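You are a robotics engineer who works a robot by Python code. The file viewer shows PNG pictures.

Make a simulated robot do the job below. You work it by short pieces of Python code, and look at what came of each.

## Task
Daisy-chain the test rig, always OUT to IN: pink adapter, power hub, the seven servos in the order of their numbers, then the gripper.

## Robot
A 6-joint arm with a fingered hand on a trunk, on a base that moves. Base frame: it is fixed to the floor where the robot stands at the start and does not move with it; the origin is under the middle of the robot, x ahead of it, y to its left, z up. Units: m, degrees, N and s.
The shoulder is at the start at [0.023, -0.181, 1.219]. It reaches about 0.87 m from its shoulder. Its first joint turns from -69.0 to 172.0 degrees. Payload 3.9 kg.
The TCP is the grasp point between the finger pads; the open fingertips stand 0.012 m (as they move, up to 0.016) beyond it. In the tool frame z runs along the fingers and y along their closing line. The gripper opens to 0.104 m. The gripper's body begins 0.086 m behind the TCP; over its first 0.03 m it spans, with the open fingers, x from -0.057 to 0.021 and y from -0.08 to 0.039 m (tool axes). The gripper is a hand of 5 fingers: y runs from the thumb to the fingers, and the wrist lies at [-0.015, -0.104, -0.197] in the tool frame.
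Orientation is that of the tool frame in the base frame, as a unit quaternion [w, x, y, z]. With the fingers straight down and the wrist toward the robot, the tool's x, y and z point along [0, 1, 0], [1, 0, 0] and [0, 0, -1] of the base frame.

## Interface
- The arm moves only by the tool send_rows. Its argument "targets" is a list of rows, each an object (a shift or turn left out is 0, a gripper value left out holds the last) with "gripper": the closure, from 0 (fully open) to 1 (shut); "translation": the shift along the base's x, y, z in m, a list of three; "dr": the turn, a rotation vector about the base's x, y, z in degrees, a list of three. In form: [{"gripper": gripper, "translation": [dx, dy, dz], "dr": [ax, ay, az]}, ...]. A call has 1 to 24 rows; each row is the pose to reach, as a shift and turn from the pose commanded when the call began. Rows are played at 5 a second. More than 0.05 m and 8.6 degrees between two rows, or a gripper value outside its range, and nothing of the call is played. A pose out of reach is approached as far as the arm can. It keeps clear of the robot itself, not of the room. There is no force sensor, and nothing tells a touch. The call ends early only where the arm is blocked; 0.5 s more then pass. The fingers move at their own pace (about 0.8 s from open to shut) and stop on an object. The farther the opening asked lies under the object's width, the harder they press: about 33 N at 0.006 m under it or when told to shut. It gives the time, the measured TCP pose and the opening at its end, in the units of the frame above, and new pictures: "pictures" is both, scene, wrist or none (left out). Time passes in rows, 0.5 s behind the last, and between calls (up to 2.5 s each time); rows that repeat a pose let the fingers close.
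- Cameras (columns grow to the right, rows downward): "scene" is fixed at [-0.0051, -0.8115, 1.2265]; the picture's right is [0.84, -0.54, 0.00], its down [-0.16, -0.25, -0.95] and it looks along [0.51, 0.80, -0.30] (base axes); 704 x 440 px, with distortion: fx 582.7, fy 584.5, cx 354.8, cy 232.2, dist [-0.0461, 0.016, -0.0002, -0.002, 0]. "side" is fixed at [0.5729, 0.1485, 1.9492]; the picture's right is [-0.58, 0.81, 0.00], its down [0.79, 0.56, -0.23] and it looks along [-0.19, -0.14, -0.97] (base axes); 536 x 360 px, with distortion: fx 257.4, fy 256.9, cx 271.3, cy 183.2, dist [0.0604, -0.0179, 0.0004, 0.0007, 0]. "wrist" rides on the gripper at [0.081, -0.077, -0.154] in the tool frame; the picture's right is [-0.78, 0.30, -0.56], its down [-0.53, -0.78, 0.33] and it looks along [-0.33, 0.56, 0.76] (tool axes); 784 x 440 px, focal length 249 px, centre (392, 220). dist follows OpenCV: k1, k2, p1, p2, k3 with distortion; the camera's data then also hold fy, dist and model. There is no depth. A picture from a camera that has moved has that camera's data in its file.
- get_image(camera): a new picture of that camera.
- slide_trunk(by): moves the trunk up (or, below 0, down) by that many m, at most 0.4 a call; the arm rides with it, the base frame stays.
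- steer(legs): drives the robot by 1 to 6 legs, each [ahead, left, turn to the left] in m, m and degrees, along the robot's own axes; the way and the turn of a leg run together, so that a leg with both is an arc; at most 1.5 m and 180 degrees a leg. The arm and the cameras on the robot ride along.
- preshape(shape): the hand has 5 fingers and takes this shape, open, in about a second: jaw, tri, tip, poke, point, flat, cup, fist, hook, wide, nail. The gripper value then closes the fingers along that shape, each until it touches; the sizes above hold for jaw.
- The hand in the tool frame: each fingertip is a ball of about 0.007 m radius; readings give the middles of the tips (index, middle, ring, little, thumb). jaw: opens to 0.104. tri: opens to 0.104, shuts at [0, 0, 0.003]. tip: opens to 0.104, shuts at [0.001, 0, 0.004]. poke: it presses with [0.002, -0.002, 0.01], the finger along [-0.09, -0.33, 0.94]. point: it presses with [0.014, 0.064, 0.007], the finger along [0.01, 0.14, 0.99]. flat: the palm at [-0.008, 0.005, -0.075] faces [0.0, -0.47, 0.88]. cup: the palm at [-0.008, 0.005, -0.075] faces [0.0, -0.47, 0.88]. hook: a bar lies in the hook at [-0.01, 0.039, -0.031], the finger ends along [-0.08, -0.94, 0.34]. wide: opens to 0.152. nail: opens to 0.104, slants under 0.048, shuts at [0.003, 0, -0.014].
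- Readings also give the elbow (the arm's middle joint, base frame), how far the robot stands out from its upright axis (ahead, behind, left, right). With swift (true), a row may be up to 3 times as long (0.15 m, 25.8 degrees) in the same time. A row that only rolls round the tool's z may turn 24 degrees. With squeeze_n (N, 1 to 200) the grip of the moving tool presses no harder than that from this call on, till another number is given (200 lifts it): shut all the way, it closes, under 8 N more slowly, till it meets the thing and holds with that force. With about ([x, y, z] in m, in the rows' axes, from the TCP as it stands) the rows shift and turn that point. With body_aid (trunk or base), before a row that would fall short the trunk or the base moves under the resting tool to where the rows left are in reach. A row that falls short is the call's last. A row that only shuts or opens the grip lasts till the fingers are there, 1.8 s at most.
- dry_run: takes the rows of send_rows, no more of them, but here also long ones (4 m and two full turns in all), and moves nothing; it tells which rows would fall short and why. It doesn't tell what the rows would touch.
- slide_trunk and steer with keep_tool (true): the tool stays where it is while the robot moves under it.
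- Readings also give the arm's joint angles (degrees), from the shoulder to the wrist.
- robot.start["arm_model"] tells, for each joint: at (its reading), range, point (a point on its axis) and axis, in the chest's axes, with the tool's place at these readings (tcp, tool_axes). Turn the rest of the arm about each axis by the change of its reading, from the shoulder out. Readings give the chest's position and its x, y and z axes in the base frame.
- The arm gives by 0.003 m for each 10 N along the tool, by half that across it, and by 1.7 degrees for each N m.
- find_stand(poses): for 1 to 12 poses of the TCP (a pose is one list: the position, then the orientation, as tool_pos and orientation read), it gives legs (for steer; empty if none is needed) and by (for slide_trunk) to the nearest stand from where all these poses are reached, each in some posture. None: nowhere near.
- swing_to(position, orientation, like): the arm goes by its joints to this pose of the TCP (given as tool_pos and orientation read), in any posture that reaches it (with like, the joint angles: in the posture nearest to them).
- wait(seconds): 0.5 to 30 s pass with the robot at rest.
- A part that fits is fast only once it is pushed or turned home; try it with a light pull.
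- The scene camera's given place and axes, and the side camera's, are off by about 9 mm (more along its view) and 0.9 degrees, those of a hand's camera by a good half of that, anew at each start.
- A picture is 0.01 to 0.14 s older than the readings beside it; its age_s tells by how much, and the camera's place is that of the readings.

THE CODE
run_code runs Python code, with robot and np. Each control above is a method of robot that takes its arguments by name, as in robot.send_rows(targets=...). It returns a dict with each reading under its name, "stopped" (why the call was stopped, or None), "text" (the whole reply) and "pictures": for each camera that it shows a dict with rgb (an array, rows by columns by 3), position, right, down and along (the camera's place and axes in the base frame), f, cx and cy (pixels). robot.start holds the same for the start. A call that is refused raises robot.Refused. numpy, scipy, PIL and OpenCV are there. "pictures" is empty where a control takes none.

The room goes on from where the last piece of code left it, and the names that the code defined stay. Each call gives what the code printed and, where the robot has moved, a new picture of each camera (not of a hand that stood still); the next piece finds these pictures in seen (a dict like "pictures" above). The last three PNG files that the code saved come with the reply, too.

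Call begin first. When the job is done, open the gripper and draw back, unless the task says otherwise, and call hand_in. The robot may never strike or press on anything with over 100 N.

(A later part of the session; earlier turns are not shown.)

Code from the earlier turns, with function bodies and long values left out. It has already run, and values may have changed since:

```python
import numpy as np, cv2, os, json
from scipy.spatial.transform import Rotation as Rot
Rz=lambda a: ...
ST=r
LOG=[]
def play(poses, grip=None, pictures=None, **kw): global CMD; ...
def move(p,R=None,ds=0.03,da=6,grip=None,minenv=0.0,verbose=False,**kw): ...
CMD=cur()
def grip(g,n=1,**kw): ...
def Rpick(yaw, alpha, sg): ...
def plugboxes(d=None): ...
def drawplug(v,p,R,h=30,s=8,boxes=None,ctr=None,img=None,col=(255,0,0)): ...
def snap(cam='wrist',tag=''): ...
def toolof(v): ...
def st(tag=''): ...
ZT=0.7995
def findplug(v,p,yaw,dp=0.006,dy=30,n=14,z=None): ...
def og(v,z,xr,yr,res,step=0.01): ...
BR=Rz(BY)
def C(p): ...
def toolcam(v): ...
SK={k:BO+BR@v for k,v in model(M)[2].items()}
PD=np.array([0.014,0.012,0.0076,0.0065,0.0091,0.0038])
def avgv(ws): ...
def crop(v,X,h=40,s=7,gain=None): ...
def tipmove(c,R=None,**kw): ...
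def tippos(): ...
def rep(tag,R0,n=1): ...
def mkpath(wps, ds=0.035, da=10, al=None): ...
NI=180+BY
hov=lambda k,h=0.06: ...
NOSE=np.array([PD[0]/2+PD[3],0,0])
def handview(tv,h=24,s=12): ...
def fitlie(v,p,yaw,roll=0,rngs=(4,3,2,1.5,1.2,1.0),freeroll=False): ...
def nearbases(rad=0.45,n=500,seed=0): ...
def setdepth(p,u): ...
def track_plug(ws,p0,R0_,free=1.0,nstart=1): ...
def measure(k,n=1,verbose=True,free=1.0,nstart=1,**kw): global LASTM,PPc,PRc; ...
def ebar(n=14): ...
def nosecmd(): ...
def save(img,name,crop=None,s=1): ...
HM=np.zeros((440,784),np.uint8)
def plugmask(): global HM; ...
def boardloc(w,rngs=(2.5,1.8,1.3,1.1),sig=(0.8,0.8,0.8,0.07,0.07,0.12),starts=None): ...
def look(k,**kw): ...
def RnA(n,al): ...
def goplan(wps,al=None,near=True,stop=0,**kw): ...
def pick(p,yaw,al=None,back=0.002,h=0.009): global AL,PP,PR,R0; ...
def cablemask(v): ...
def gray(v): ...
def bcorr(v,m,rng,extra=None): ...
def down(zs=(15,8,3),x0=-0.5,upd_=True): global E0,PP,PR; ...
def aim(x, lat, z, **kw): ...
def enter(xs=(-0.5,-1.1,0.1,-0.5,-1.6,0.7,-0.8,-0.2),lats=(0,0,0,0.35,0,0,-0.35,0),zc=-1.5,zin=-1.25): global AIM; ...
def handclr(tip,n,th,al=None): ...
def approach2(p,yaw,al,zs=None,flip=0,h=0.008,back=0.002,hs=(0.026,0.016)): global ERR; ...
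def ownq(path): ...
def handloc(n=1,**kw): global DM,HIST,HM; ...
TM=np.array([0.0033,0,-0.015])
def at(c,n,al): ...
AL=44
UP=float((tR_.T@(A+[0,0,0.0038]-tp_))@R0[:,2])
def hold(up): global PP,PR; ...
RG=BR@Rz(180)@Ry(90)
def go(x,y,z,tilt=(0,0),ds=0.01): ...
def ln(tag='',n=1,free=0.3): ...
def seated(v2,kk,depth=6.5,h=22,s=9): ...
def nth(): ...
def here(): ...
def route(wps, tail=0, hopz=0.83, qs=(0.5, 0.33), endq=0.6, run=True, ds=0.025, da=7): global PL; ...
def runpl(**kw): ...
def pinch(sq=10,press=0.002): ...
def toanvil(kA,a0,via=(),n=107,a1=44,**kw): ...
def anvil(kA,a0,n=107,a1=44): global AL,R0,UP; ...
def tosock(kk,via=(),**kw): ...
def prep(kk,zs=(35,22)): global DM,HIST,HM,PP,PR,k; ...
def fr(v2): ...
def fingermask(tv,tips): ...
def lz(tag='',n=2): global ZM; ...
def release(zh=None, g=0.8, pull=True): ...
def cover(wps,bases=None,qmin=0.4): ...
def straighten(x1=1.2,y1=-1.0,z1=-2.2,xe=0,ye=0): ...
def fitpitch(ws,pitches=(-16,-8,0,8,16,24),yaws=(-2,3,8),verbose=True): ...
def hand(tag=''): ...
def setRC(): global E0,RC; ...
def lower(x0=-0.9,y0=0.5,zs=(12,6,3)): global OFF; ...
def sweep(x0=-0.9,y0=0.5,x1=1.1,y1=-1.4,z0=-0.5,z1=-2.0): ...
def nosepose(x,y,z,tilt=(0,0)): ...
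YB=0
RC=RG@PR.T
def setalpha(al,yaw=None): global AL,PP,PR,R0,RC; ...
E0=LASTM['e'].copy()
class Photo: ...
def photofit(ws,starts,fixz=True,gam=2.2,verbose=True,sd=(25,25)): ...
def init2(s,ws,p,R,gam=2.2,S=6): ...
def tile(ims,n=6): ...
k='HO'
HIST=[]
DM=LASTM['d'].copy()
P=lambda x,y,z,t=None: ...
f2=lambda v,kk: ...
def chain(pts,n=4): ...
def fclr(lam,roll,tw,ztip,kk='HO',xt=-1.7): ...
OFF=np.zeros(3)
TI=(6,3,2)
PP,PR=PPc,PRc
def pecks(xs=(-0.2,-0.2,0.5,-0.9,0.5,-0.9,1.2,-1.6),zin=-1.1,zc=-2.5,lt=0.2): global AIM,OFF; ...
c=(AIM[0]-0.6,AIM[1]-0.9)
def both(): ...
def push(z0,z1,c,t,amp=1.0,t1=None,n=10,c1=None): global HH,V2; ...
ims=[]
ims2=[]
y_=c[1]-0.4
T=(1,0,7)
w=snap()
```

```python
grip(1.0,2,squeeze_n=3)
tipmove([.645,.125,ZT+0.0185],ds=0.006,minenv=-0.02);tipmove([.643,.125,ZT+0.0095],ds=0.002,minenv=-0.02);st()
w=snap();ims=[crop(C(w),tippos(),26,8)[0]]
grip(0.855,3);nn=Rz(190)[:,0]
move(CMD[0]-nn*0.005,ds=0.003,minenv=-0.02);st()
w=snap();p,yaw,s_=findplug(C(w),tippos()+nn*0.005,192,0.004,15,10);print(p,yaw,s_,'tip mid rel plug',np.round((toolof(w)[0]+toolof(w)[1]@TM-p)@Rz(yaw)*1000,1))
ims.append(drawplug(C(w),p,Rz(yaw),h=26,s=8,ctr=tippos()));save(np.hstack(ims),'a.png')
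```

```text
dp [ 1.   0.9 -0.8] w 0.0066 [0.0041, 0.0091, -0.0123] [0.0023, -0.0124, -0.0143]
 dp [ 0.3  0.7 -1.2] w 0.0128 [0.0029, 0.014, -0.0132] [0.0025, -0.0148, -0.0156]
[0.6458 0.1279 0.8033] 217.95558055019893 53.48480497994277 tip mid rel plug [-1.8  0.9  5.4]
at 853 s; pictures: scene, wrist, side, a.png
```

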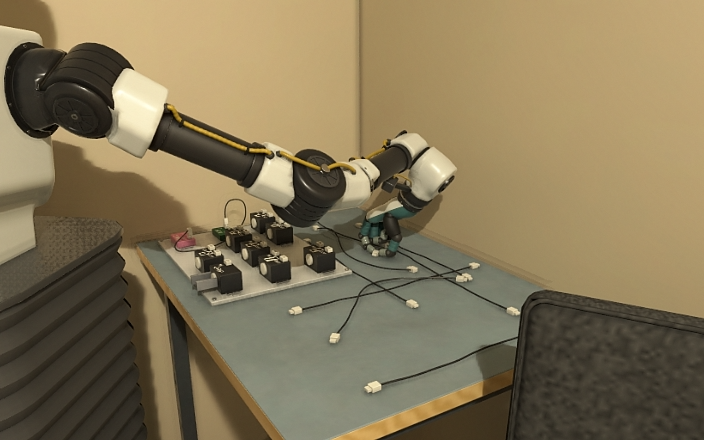

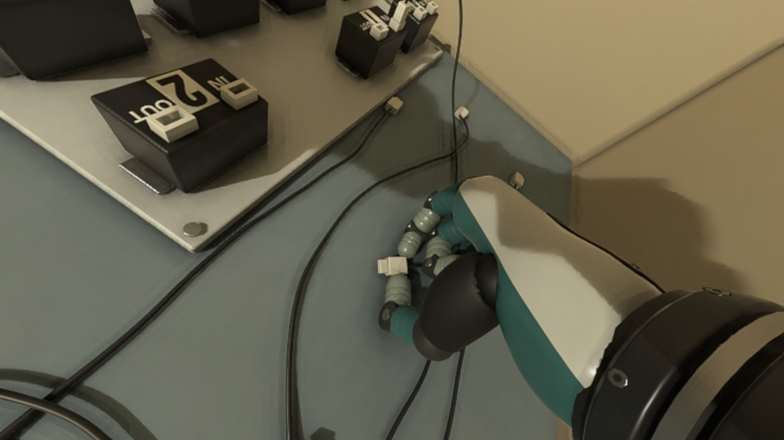

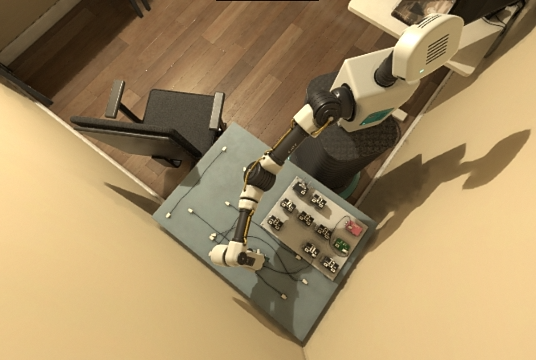

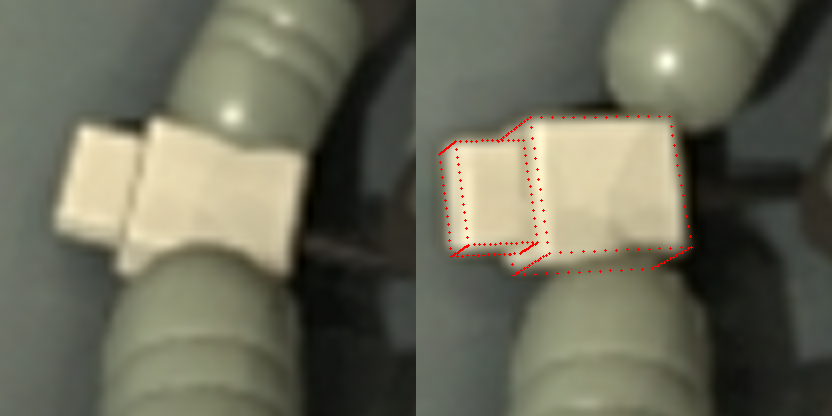

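```python
grip(0.77,3);move(CMD[0]+[0,0,0.018],ds=0.006,minenv=-0.02)
w=snap();p,yaw,s_=findplug(C(w),p,228,0.006,25,16);print(p,yaw,s_);save(drawplug(C(w),p,Rz(yaw),h=40,s=6),'a.png')
for th in (0,10,20,30): print(th,ownq(mkpath([[*tippos(),190,-10],[*p[:2],.828,yaw,th],[*p[:2],.808,yaw,th]],al=0)))
```

```text
[0.6451 0.1286 0.8033] 218.1949313024132 54.68813109918122
0 (5, [(0, 4, array([0.7, 0.6, 0.5, 0.4, 0.4]))])
10 (6, [(0, 5, array([0.7, 0.9, 0.9, 1. , 1. , 1. ]))])
20 (7, [(0, 6, array([0.7, 0.9, 1. , 1. , 1. , 1. , 1. ]))])
30 (7, [(0, 6, array([0.7, 1. , 1. , 1. , 0.9, 0.8, 0.9]))])
at 856 s; pictures: scene, wrist, side, a.png
```

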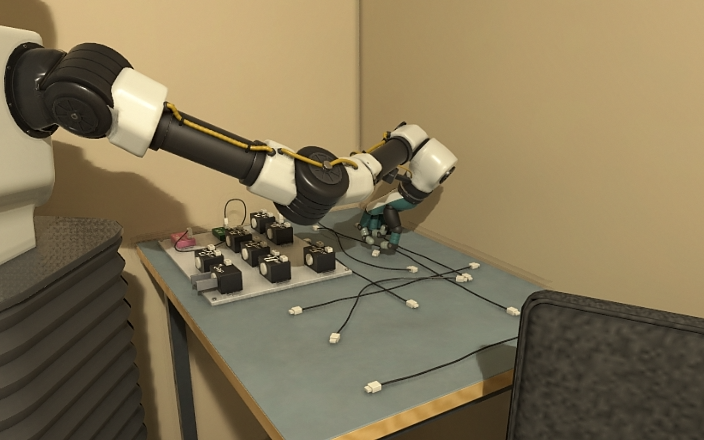

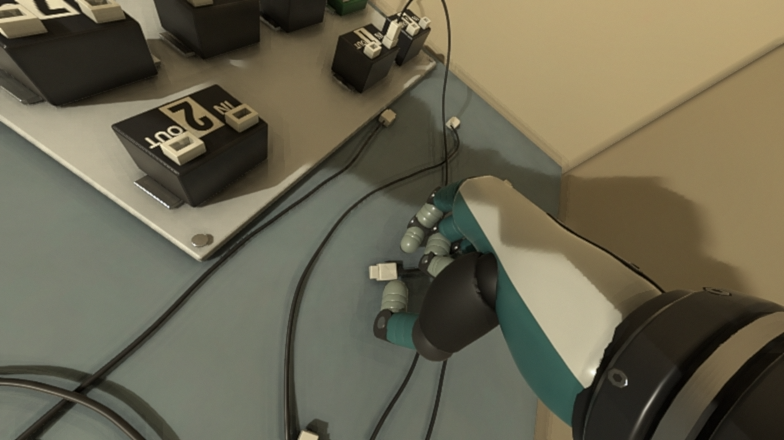

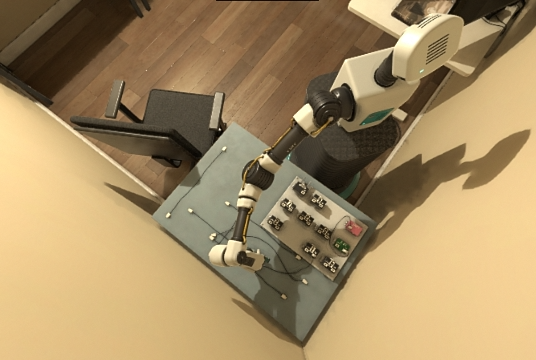

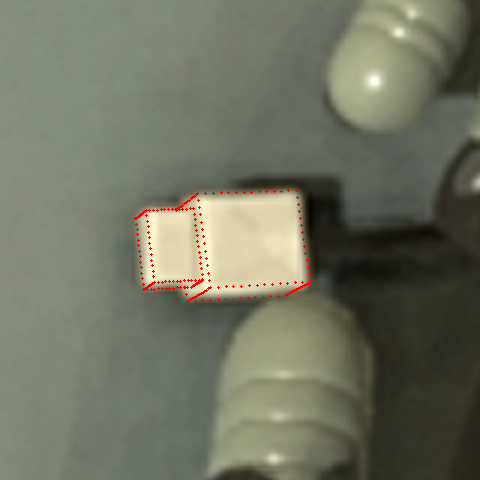

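```python
def fine(p,yaw,zs=None,back=0.0043,n=3):
    zs=ZT if zs is None else zs
    for i in range(n):
        w=avgv([snap() for j in range(2)]);p2,y2,s_=findplug(C(w),p,yaw,0.001,3,4,z=zs+PD[2]/2);tp_,tR_=toolof(w)
        # slide the plug along the line of sight to the commanded height difference
        los=p2-w['position'];rel=(tp_+tR_@TM-p2);rel=rel+los/los[2]*((CMD[0]+CMD[1]@TM)[2]-p2[2]-rel[2]);r=rel@Rz(y2)*1000;print('tip mid rel plug',np.round(r,1),round(y2,1),round(s_))
        er=np.array([-back*1000-r[0],-r[1],0])
        if s_<18 or (abs(er[0])<0.7 and abs(er[1])<1.5) or i==n-1: break
        move(CMD[0]+Rz(y2)@np.clip(er,-3,3)*[1,1,0]/1000,ds=0.002,minenv=-0.02)
    return drawplug(C(w),p2,Rz(y2),h=26,s=7,ctr=tippos())
route([[*p[:2],.83,yaw,10]],hopz=0.80)
p,yaw=approach2(p,yaw,-10,back=0.0048,h=0.0095);a1=fine(p,yaw)
pinch(9,0.002);R0=Rpick(0,-10,1).T
im,pp,pR=rep('held',R0,2);save(np.hstack([a1,cv2.resize(im,a1.shape[:2])]),'a.png')
```

```text
same stand, u 0.71
planned in 0 s
plug [0.6457 0.1285 0.8033] 218.9 spread [0.37 0.26 0.  ] scores [53, 59] bias [ 0.1  0.6 -0.9]
down dp [0.2 0.8 0.7] w 0.0248 [0.0031, 0.0187, -0.0137] [0.0037, -0.0194, -0.0154]
tip mid rel plug [-3.9 -0.4  6.4] 219.4 54
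shut dp [-0.   0.8  0.1] w 0.0048 [0.0039, 0.008, -0.0135] [0.0028, -0.0092, -0.0156]
held dp [-0.1  1.7 -0.4] w 0.0006 [0.0045, 0.006, -0.0139] [0.0033, -0.0071, -0.0156]
   fit 28.1 p [  5.97   0.33 -10.79] mid [-2.2 -0.2  4. ] rpy [-17.5  12.9   7.7] px [395.17 263.83]
at 866 s; pictures: scene, wrist, side, a.png
```

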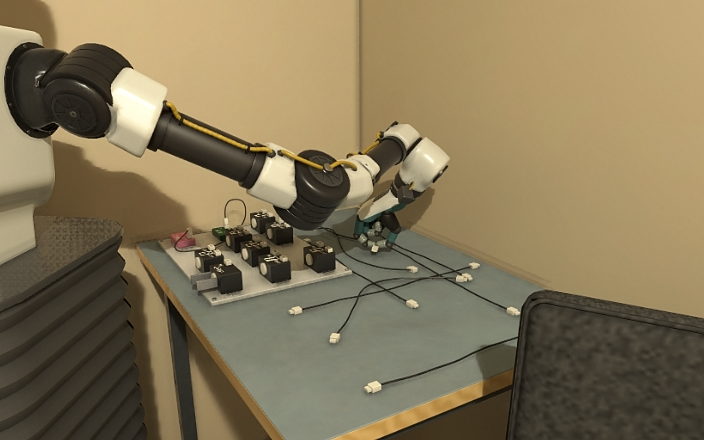

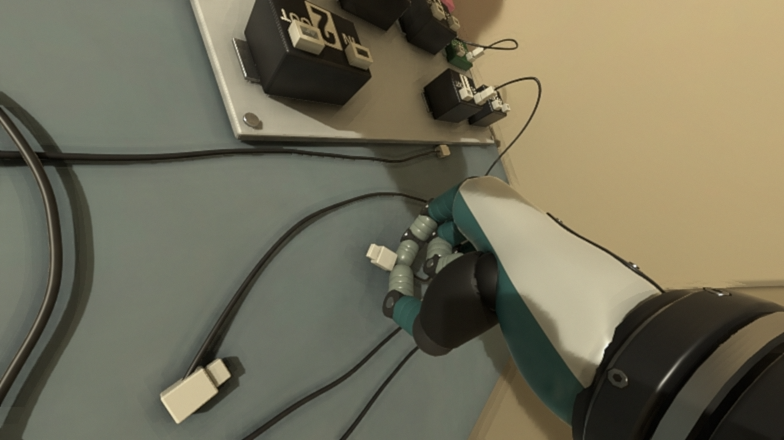

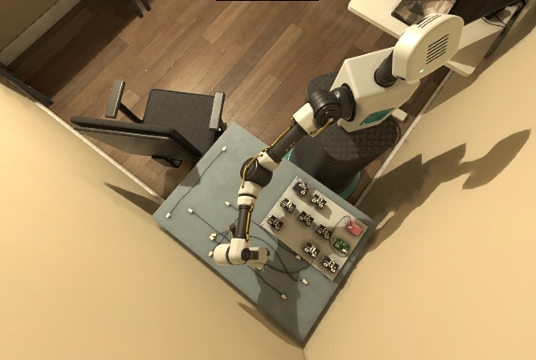

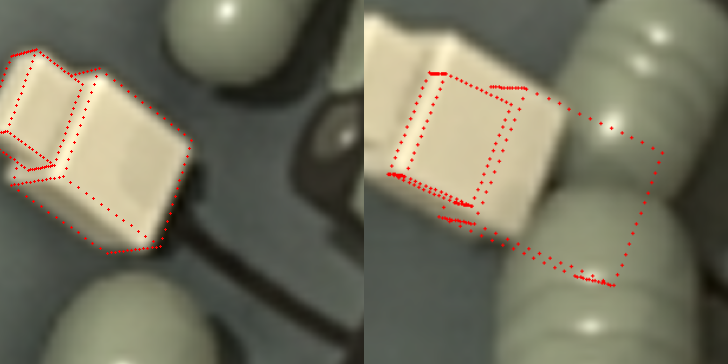

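```python
move(CMD[0]+[0,0,-0.011],ds=0.004,minenv=-0.02);grip(0.77,3);move(CMD[0]+[0,0,0.018],ds=0.006,minenv=-0.02)
w=snap();p,yaw,s_=findplug(C(w),p+Rz(yaw)[:,0]*0.008,yaw,0.006,20,16);print(p,yaw,s_)
p,yaw=approach2(p,yaw,-10,back=0.003,h=0.008);a1=fine(p,yaw,back=0.0026)
pinch(9,0.001);R0=Rpick(0,-10,1).T
im,pp,pR=rep('held',R0,2);save(np.hstack([a1,cv2.resize(im,a1.shape[:2])]),'a.png')
```

```text
[0.6391 0.1247 0.8033] 224.71238461377285 49.0763487949039
plug [0.6395 0.1253 0.8033] 223.4 spread [0.11 0.14 0.  ] scores [50, 54] bias [ 0.7  0.6 -1.9]
down dp [-0.4  0.7  1.7] w 0.0248 [0.004, 0.0199, -0.0142] [0.0028, -0.0198, -0.0151]
tip mid rel plug [-3.5 -2.   4.9] 223.6 57
tip mid rel plug [-1.8  1.3  4.9] 223.4 55
tip mid rel plug [-2.3 -0.2  4.9] 223.7 56
shut dp [ 0.6 -0.3  2.7] w 0.008 [0.0031, 0.0105, -0.0139] [0.003, -0.012, -0.0161]
held dp [-1.3 -0.   2.8] w 0.0076 [0.0031, 0.0105, -0.0139] [0.0016, -0.0117, -0.0166]
   fit 57.3 p [  7.49  -0.27 -12.03] mid [-4.2  0.5  4.4] rpy [-0.3 -3.8  3. ] px [394.26 263.18]
at 878 s; pictures: scene, wrist, side, a.png
```

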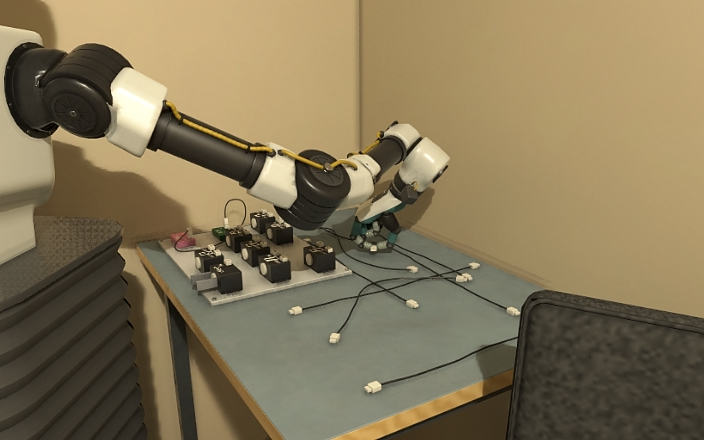

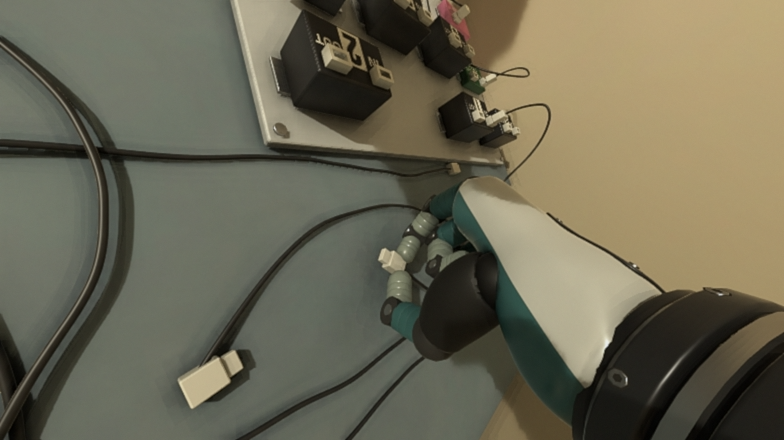

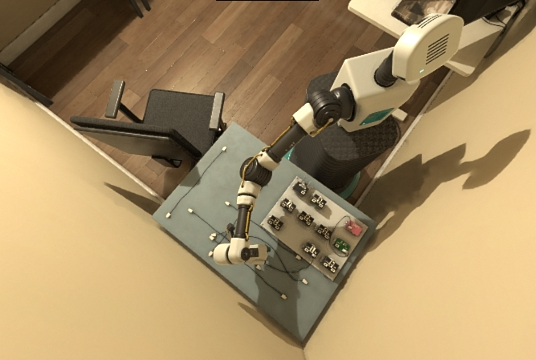

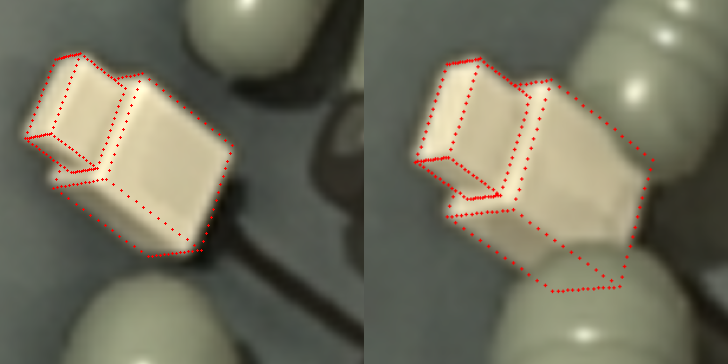

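```python
def anvil(kA,a0,n=107,a1=44,back=0.004,over=5,bslide=0.0):
    global AL,R0,UP,PP,PR
    A=SK[kA];nn=Rz(n)[:,0];R=Rpick(n,a0,1);c=A-nn*0.0008+[0,0,0.0083]
    mv=lambda h,ds,me:move(at(c+[0,0,h]-e,n,a0)[0],R,ds=ds,minenv=me)
    e=np.zeros(3);mv(0.014,0.012,-0.005);st('hover')
    if ST['grip_width']<0.0045: raise RuntimeError('grip is poor')
    tp_,tR_,v2=handloc();e=tp_-CMD[0];ims=[crop(v2,tp_+tR_@TM,26,6)[0]]
    mv(0.004,0.006,-0.01);tp_,tR_,v2=handloc();e=0.5*(e+tp_-CMD[0])
    mv(-0.0005,0.0025,-0.02)
    grip(1.0,3,squeeze_n=1.6);c0=CMD[0]+CMD[1]@TM
    m=int(max(8,(a1+over-a0)/3.5));ss=np.linspace(0,1,m+1)[1:];f=lambda s:c0+(np.array([0,0,-0.0036])-nn*bslide)*min(1,1.15*s)
    play([at(f(s),n,a0+(a1+over-a0)*s) for s in ss]+[at(f(1)-[0,0,0.0005*s],n,a1+over*(1-s)) for s in (0.33,0.66,1)])
    for i in range(3):
        tp_,tR_,v2=handloc();h=(tp_+tR_@TM-A)*1000;lagz=(tp_-CMD[0]-e)[2]*1000;print('tip mid over rim',np.round(h,1),'lag',round(lagz,1))
        if h[2]<5.6 or lagz>1.5 or i==2: break
        move(CMD[0]+[0,0,-(h[2]-4.4)/1000],ds=0.001,minenv=-0.03)
    grip(1.0,3,squeeze_n=12);tp2,tR_,v2=handloc(2);tp_=0.5*(tp_+tp2)
    AL=a1;R0=Rpick(0,AL,1).T;UP=float((tR_.T@(A+[0,0,0.0038]-tp_))@R0[:,2]);print('up',round(UP*1000,1))
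    ws=LOG[-2:];best=[]
    for b in (0.001,0.003,0.005):
        for yw in (1,6):
            p0=TM+R0@[b,0.0,0];p0=p0+R0[:,2]*(UP-p0@R0[:,2])+[0,0.0005,0];best.append(track_plug(ws,p0,R0@Rz(yw),1.5,1))
    PP,PR,s_,x,tv=max(best,key=lambda b:b[2])
    print('PP',np.round(PP*1000,2),'rpy',np.round(Rot.from_matrix(R0.T@PR).as_rotvec(degrees=True),1),'mid',np.round((TM-PP)@PR*1000,1),'score',round(s_),[round(b[2]) for b in best])
    ims.append(drawplug(tv,PP,PR,h=26,s=6))
    move(CMD[0]+[0,0,0.02],ds=0.005,minenv=-0.03);st('lifted');tv=toolcam(avgv([snap(),snap()]))
    return np.hstack(ims+[drawplug(tv,PP,PR,h=26,s=6),crop(tv,PP,26,6)[0]])
toanvil('2O',-10,via=[[.62,.115,.87,200,10],[.56,.095,.89,130,10]])
save(anvil('2O',-10),'a.png')
```

```text
base [-0.05  0.13 50.9   1.17] poses 0 2 u 0.8 [  32.   55.   63.   86.  -99. -102.] [ 11.  72.  81. 106. -75. -82.]
base [-0.03  0.15 30.35  1.25] poses 2 21 u 0.89 [  48.   25.   48.   56.  -96. -103.] [-13.  52. 110.  69. -36.  35.]
planned in 6 s
hop to [-0.03   0.154 30.2    1.249] want [-0.033  0.154 30.35   1.25 ] u 0.83 tool moved [ 0.1 -1.5  0.9] q [  46.   26.   53.   57.  -98. -100.]
hover dp [-0.1 -0.3  2. ] w 0.0074 [0.0031, 0.0105, -0.0139] [0.0023, -0.0119, -0.0151]
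loc e [ 0.1 -0.7  0.7] d [ 0.4 -1.5 -0.4 -0.  -0.   0.1] (66, 89, array([0.07, 0.1 , 0.22, 0.09, 0.09, 0.04]))
loc e [ 0.4 -0.2  0.1] d [ 0.6 -1.5 -0.2 -0.  -0.  -0. ] (57, 75, array([0.07, 0.09, 0.2 , 0.09, 0.1 , 0.04]))
loc e [ 0.5 -0.6  1.3] d [-0.4 -1.1 -0.5 -0.   0.3  0.1] (138, 166, array([0.11, 0.15, 0.32, 0.06, 0.07, 0.03]))
tip mid over rim [ 0.5 -0.9  4.6] lag 0.9
loc e [ 0.8 -0.3  0.9] d [-0.3 -1.  -0.5 -0.   0.3  0.1] (136, 161, array([0.11, 0.15, 0.32, 0.06, 0.07, 0.03]))
up 12.5
PP [  5.78   0.41 -11.86] rpy [-0.   0.   5.8] mid [-3.9  0.8  0.5] score 10 [10, 9, 7, 10, 4, 5]
lifted dp [-1.1 -0.6  0.9] w 0.0075 [0.0041, 0.0095, -0.0137] [0.0026, -0.0123, -0.0162]
at 900 s; pictures: scene, wrist, side, a.png
```

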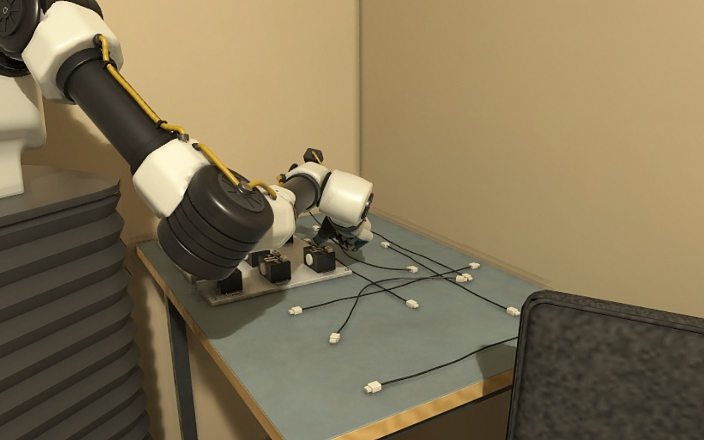

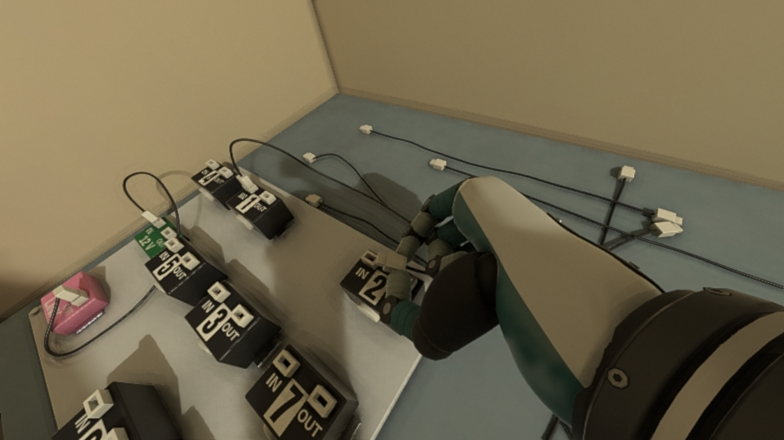

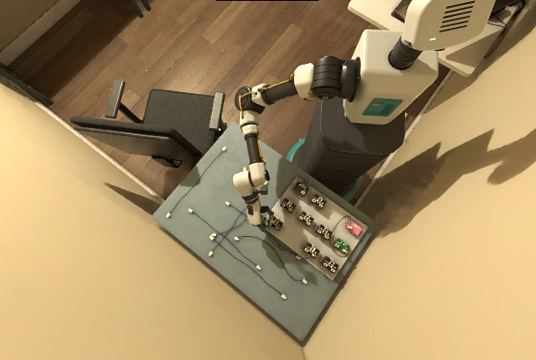

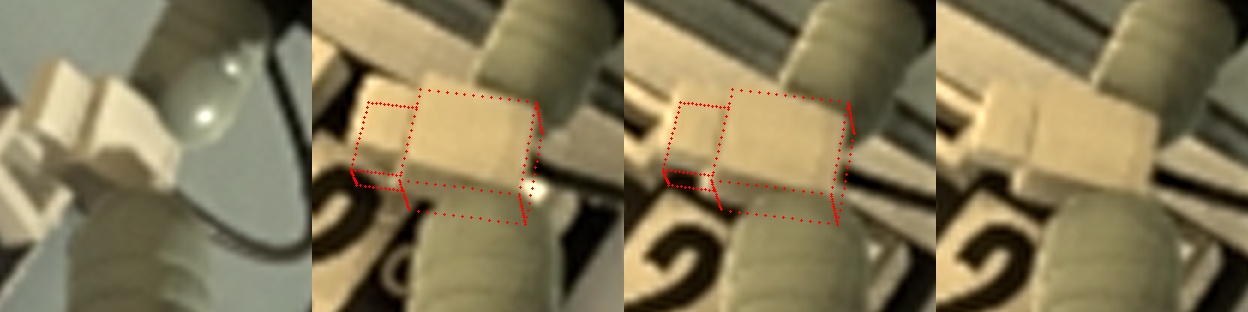

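```python
PIV=0.004
def setalpha(al,yaw=None,piv=None):
    global PP,PR,R0,AL,RC
    piv=PP+PR@[-PIV,0,0] if piv is None else piv
    if yaw is None: yaw=np.degrees(np.arcsin(PR[:,0]@R0[:,1]))
    AL=al;R0=Rpick(0,al,1).T;PR=R0@Rz(yaw);PP=piv+PR@[PIV,0,0];RC=Rz(YB)@RG@PR.T
def fitfree(ws,als,yaws=(0,5),piv=None,verbose=True):
    piv=TM+np.array([0,0.0005,0]) if piv is None else piv;out=[]
    for al in als:
        b=[]
        for yw in yaws:
            R=Rpick(0,al,1).T@Rz(yw);p_,R_,s_,x,tv=track_plug(ws,piv+R@[PIV,0,-0.0008],R,1.5,1);b.append((s_,al,p_,R_))
        o=max(b,key=lambda t:t[0]);out.append(o)
        if verbose: print(al,round(o[0],1),np.round(o[2]*1000,1),'mid',np.round((TM-o[2])@o[3]*1000,1),'yaw',round(np.degrees(np.arcsin(-o[3][1,0])),1))
    return out,tv
route([[.56,.11,.90,110,-40],[.67,.21,.915,135,-5],[.68,.32,.93,165,25],[.59,.347,.945,NI,46],[.50,.347,.945,NI,46],[.44,.335,.92,NI,46],[*hov('5I',0.035),NI,46],[*hov('5I',0)+[0.016,0,0],NI,38],[*hov('HO',0),NI,38],[*hov('HO',-0.006),NI,46]],tail=3,hopz=0.86,endq=0.7)
ws=[snap() for i in range(3)];out,tv=fitfree(ws,(10,17,24,31,38))
c=TM+Rpick(0,24,1).T@[0.006,0,0];save(np.hstack([drawplug(tv,o[2],o[3],h=20,s=6,ctr=c) for o in out]+[crop(tv,c,20,6)[0]]),'a.png')
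```

```text
base [-0.03  0.15 30.2   1.25] poses 0 12 u 1.16 [-12.  51. 110.  69. -36.  34.] [ 49.   0.  61.  12. -67. -54.]
base [-0.05  0.09 73.77  1.33] poses 12 26 u 0.82 [ -3.  55.  80.  36. -42.  -8.] [-12.  10.  94. -32. -38.  -7.]
planned in 8 s
hop to [-0.051  0.094 73.7    1.328] want [-0.051  0.093 73.766  1.33 ] u 0.88 tool moved [ 0.6 -4.2 -0.4] q [ -4.  57.  82.  36. -42.  -6.]
10 32.2 [  7.5  -1.1 -13.1] mid [-4.4 -1.5  1.1] yaw -5.6
17 30.7 [  7.3  -0.8 -12.6] mid [-4.6 -0.6  1.1] yaw 2.7
24 25.5 [  7.   -0.3 -12.3] mid [-4.5 -0.1  1. ] yaw 1.7
31 25.7 [  6.5   0.1 -12. ] mid [-4.3 -0.   0.9] yaw -1.1
38 28.1 [  6.5   0.4 -11.4] mid [-4.7  0.2  0.9] yaw -3.3
at 920 s; pictures: scene, wrist, side, a.png
```

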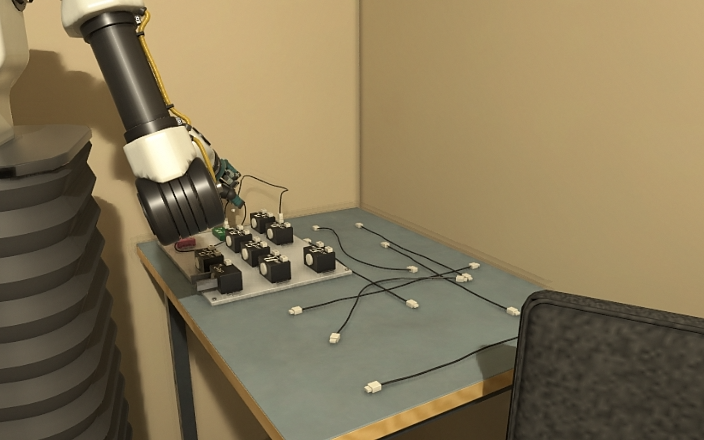

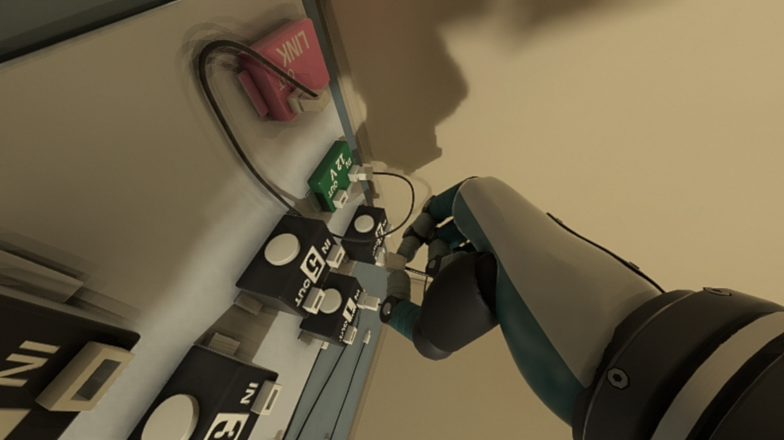

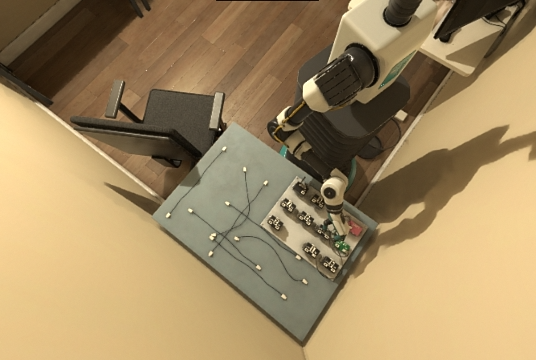

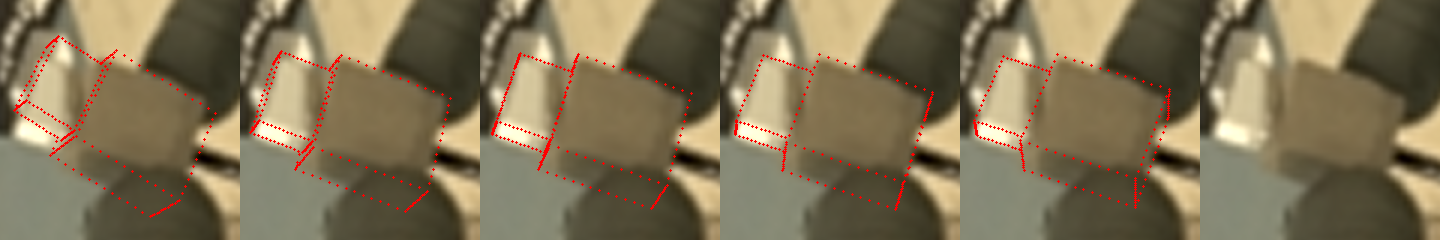

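```python
PIV=0.0045;YB=0;o=out[2];PP,PR=o[2],o[3];R0=Rpick(0,24,1).T;setalpha(46,3.0)
def swing(kk,x0=19,z0=-5.2,pitch=8):
    global k,HIST,DM,E0,OFF,HM
    k=kk;HIST=[];OFF=np.zeros(3);E0=np.zeros(3);T=(0,pitch)
    go(x0,0,10,T,ds=0.012);tp_,tR_,v2=handloc(2);E0=(tp_-CMD[0])@BR*1000;DM=np.r_[(tp_-toolof(LOG[-1])[0])*1000,0,0,0]
    go(x0,0,z0,T,ds=0.004);h,v2=hand('start');c=PP+PR@[0.003,0,0];ims=[crop(toolcam(avgv(LOG[-2:])),c,20,7)[0]];x=x0;y=0
    for i in range(12):
        x-=min(3.0,max(0.7,h[0]-6.6));y-=0.4*h[1];go(x,y,-3+(z0+3)*max(0,(x-6.5)/(x0-6.5)),T,ds=0.001);h,v2=hand('%.1f'%x)
        if h[0]<6.9: break
    tv=toolcam(avgv(LOG[-2:]));ims+=[drawplug(tv,PP,PR,h=20,s=7,ctr=c)]
    go(x+3,y,-3,T,ds=0.002);go(x+3,y,14,T,ds=0.006);tv=toolcam(avgv([snap(),snap()]));ims+=[drawplug(tv,PP,PR,h=20,s=7,ctr=c),crop(tv,c,20,7)[0]]
    return h,np.hstack(ims)
h,im=swing('5I');save(im,'a.png',None,1.2)
```

```text
loc e [-0.6 -0.2 -1.1] d [ 0.3 -1.4 -0.6  0.   0.1  0.1] (47, 60, array([0.14, 0.09, 0.15, 0.1 , 0.16, 0.06]))
start lag [0.5 0.7 0.9] hand [19.49  0.69 -4.31] (47, 60) [0.15 0.09 0.13] 0.0071
16.0 lag [1.  0.2 0.9] hand [17.03 -0.06 -3.78] (48, 59) [0.14 0.09 0.13] 0.0071
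13.0 lag [0.7 0.8 0.8] hand [13.73  0.58 -3.4 ] (47, 59) [0.17 0.09 0.15] 0.0071
10.0 lag [0.9 1.3 1. ] hand [10.9   0.8  -2.63] (47, 58) [0.21 0.09 0.15] 0.0071
7.0 lag [0.3 0.5 0.6] hand [ 7.33 -0.26 -2.5 ] (45, 55) [0.24 0.1  0.17] 0.0073
6.3 lag [1.1 0.4 0.5] hand [ 7.35 -0.27 -2.5 ] (45, 55) [0.24 0.1  0.17] 0.0073
5.5 lag [0.8 0.4 0.4] hand [ 6.29 -0.18 -2.57] (42, 52) [0.23 0.1  0.17] 0.0073
at 930 s; pictures: scene, wrist, side, a.png
```

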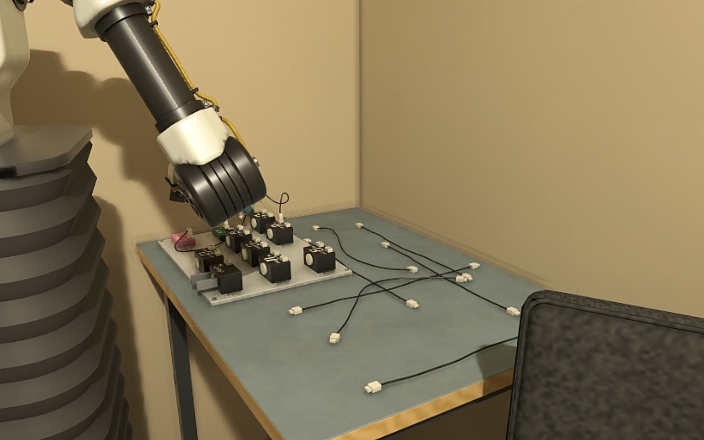

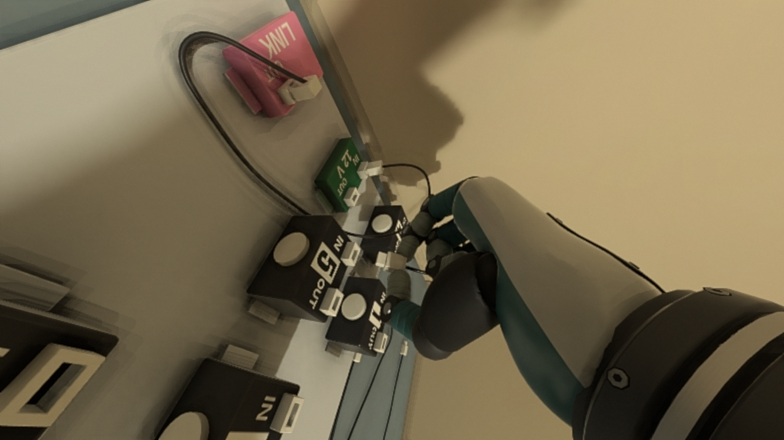

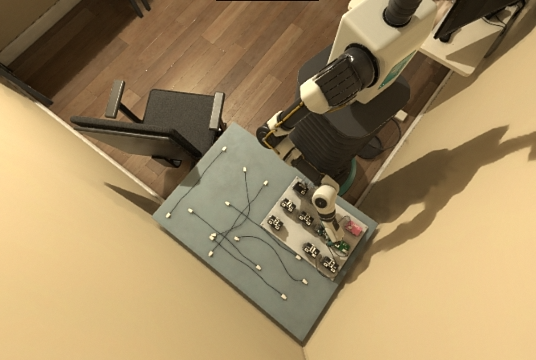

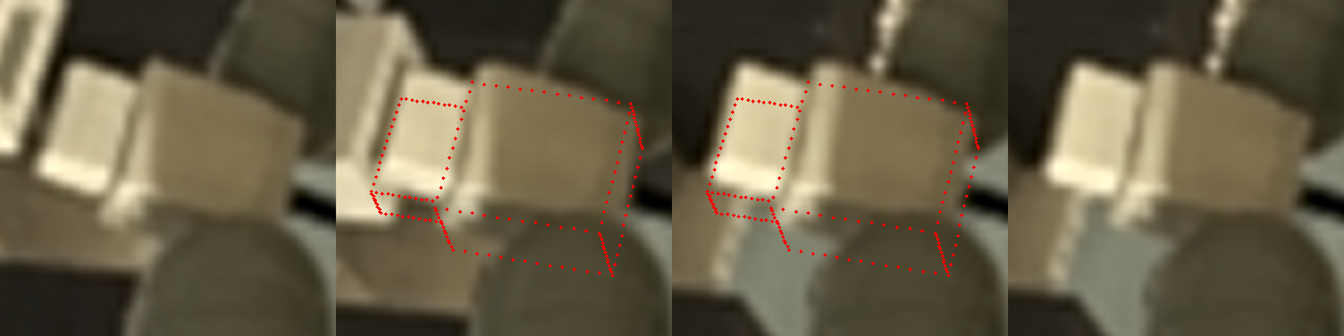

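```python
import time, inspect
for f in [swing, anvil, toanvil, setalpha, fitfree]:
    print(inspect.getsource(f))
```

```text
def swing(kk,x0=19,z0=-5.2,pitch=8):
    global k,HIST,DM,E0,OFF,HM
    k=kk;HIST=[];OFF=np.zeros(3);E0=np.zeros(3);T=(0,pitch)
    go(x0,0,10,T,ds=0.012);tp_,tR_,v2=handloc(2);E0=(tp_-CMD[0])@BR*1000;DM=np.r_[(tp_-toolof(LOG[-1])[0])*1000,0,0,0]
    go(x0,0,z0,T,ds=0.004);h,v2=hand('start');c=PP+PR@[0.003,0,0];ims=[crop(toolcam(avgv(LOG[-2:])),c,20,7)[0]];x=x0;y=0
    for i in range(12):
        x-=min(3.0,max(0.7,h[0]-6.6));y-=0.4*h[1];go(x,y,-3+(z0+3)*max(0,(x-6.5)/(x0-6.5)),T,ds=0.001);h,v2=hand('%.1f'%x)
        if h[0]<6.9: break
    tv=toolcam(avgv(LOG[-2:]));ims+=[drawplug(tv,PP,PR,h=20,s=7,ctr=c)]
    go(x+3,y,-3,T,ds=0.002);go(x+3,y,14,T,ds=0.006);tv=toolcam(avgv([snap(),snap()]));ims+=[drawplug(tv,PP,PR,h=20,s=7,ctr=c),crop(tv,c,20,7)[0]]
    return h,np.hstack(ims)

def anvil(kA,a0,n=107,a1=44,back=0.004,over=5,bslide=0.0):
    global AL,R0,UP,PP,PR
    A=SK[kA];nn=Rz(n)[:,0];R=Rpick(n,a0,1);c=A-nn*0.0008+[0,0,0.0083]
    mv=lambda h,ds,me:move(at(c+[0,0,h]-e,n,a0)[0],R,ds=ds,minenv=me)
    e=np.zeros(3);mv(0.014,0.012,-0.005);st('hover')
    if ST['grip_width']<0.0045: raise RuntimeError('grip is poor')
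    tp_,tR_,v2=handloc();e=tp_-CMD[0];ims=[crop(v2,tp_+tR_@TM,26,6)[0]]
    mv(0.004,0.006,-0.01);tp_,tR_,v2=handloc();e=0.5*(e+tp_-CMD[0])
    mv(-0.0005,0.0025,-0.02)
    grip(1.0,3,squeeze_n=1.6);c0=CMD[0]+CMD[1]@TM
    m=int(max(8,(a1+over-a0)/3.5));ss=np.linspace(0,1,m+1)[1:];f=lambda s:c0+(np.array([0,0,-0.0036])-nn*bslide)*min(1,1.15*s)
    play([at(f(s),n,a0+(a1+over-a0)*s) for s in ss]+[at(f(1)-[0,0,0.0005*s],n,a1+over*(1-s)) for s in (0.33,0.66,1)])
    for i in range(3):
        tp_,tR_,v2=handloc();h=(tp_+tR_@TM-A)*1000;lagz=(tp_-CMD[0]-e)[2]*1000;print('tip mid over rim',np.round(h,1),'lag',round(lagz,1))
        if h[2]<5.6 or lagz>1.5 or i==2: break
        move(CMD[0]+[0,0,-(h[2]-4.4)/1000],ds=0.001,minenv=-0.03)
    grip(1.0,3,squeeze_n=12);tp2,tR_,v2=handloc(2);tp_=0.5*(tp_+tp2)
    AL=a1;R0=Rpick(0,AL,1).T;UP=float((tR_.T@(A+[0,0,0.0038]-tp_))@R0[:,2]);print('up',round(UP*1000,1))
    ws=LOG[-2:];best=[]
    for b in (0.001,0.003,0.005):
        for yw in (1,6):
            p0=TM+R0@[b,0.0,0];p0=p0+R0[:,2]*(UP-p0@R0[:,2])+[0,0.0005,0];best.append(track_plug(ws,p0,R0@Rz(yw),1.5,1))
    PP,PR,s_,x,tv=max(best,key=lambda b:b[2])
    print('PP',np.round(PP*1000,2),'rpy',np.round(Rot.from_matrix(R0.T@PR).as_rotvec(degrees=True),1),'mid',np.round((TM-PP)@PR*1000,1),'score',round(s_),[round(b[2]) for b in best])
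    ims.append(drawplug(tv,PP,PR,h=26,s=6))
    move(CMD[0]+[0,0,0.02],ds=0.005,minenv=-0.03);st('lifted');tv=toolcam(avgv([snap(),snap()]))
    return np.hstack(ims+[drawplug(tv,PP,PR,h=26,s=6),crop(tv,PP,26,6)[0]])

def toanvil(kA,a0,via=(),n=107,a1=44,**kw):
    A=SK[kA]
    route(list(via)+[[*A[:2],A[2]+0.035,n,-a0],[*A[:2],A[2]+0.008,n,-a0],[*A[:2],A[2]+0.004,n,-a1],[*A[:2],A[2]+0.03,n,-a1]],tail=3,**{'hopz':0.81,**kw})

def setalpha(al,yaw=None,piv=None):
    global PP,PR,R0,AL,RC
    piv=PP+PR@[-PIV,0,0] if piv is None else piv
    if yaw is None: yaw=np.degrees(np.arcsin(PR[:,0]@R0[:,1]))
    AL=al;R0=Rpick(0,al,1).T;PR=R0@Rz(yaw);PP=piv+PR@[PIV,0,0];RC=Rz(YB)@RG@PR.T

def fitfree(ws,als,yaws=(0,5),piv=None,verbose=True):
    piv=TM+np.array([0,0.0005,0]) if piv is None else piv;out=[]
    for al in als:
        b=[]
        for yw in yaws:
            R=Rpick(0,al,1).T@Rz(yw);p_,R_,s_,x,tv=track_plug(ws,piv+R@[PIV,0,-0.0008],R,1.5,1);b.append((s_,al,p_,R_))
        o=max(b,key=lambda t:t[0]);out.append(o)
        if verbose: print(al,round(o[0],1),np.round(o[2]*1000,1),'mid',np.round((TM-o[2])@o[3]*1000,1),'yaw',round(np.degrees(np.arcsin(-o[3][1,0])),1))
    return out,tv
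at 930 s; pictures: none, as the robot has not moved
```

```python
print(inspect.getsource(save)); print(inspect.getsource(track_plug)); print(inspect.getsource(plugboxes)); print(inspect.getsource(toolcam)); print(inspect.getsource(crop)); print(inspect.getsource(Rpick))
print(NOSE,TM,PP,AL,PIV,RG)
ws=[snap() for i in range(3)]
out,tv=fitfree(ws,(10,16,22,28,34,44))
ims=[drawplug(tv,o[2],o[3],h=22,s=7,ctr=TM) for o in out]
save(np.vstack([np.hstack(ims[:3]+[crop(tv,TM,22,7)[0]]),np.hstack(ims[3:]+[crop(tv,TM,22,7)[0]])]),'a')
save(ws[-1]['rgb'],'b')
```

```text
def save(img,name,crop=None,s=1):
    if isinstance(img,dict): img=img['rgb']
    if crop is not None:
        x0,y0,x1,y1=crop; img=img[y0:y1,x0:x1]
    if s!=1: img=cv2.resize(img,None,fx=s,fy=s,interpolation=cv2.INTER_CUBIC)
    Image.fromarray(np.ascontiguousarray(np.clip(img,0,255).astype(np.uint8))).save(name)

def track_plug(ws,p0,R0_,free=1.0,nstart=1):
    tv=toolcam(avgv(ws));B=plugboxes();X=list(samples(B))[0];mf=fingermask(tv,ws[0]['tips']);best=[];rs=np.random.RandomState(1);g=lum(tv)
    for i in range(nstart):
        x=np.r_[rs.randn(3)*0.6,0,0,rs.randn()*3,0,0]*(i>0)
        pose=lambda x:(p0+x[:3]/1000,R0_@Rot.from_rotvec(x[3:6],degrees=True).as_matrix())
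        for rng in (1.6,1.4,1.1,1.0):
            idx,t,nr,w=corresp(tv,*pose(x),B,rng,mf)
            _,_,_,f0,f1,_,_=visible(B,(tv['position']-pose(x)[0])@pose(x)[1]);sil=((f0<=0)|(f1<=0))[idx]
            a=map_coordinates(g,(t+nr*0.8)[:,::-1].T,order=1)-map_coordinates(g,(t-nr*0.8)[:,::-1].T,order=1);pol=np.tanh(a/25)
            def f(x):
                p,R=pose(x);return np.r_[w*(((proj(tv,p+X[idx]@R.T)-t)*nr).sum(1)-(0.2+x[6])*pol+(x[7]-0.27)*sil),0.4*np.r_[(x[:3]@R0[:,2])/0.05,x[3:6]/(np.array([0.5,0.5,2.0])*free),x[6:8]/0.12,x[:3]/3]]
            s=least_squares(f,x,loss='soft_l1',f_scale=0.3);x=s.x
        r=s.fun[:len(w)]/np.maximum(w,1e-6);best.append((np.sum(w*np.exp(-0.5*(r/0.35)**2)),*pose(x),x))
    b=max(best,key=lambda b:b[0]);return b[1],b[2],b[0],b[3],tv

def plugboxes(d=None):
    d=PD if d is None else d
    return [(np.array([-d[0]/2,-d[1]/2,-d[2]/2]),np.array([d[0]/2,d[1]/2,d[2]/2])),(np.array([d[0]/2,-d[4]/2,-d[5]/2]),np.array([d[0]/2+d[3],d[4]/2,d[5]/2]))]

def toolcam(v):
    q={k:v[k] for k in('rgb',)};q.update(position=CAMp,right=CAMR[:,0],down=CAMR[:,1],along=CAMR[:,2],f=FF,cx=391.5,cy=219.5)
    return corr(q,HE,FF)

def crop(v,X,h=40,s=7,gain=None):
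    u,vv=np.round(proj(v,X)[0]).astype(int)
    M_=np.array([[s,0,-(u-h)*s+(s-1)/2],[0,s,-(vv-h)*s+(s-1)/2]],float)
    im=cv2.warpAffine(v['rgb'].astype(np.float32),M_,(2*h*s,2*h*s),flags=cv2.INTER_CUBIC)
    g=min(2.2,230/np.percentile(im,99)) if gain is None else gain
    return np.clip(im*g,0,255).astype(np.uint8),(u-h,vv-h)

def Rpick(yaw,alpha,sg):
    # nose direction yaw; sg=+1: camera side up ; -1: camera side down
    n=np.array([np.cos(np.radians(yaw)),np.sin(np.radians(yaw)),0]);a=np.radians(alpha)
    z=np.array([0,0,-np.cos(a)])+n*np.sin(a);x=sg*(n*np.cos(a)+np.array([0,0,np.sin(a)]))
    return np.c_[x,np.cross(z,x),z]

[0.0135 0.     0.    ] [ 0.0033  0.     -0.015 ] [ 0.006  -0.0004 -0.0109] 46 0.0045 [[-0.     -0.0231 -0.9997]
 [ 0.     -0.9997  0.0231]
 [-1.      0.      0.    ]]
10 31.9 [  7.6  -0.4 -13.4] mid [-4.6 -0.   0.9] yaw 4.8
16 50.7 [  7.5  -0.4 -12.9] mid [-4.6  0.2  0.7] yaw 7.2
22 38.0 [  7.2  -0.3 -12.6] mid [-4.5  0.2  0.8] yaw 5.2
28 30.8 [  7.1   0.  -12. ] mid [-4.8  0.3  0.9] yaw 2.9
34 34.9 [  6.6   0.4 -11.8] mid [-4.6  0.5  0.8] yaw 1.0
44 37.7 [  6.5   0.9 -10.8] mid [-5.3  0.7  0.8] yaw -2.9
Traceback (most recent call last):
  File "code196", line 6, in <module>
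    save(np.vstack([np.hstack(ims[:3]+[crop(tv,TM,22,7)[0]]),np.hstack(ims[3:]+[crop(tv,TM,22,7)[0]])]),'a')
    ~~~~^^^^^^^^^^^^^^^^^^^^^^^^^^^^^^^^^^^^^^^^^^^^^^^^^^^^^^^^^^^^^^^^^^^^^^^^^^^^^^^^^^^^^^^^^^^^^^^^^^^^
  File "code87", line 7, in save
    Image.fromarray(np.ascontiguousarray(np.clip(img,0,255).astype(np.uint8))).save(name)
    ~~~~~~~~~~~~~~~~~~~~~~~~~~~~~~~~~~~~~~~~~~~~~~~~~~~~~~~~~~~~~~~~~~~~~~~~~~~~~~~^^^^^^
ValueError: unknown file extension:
at 930 s; pictures: none, as the robot has not moved
```

```python
save(np.vstack([np.hstack(ims[:3]+[crop(tv,TM,22,7)[0]]),np.hstack(ims[3:]+[crop(tv,TM,22,7)[0]])]),'a.png')
save(ws[-1]['rgb'],'b.png')
save(robot.get_image(camera='scene')['pictures']['scene']['rgb'],'c.png',s=1.5)
```

```text
at 930 s; pictures: a.png, b.png, c.png
```

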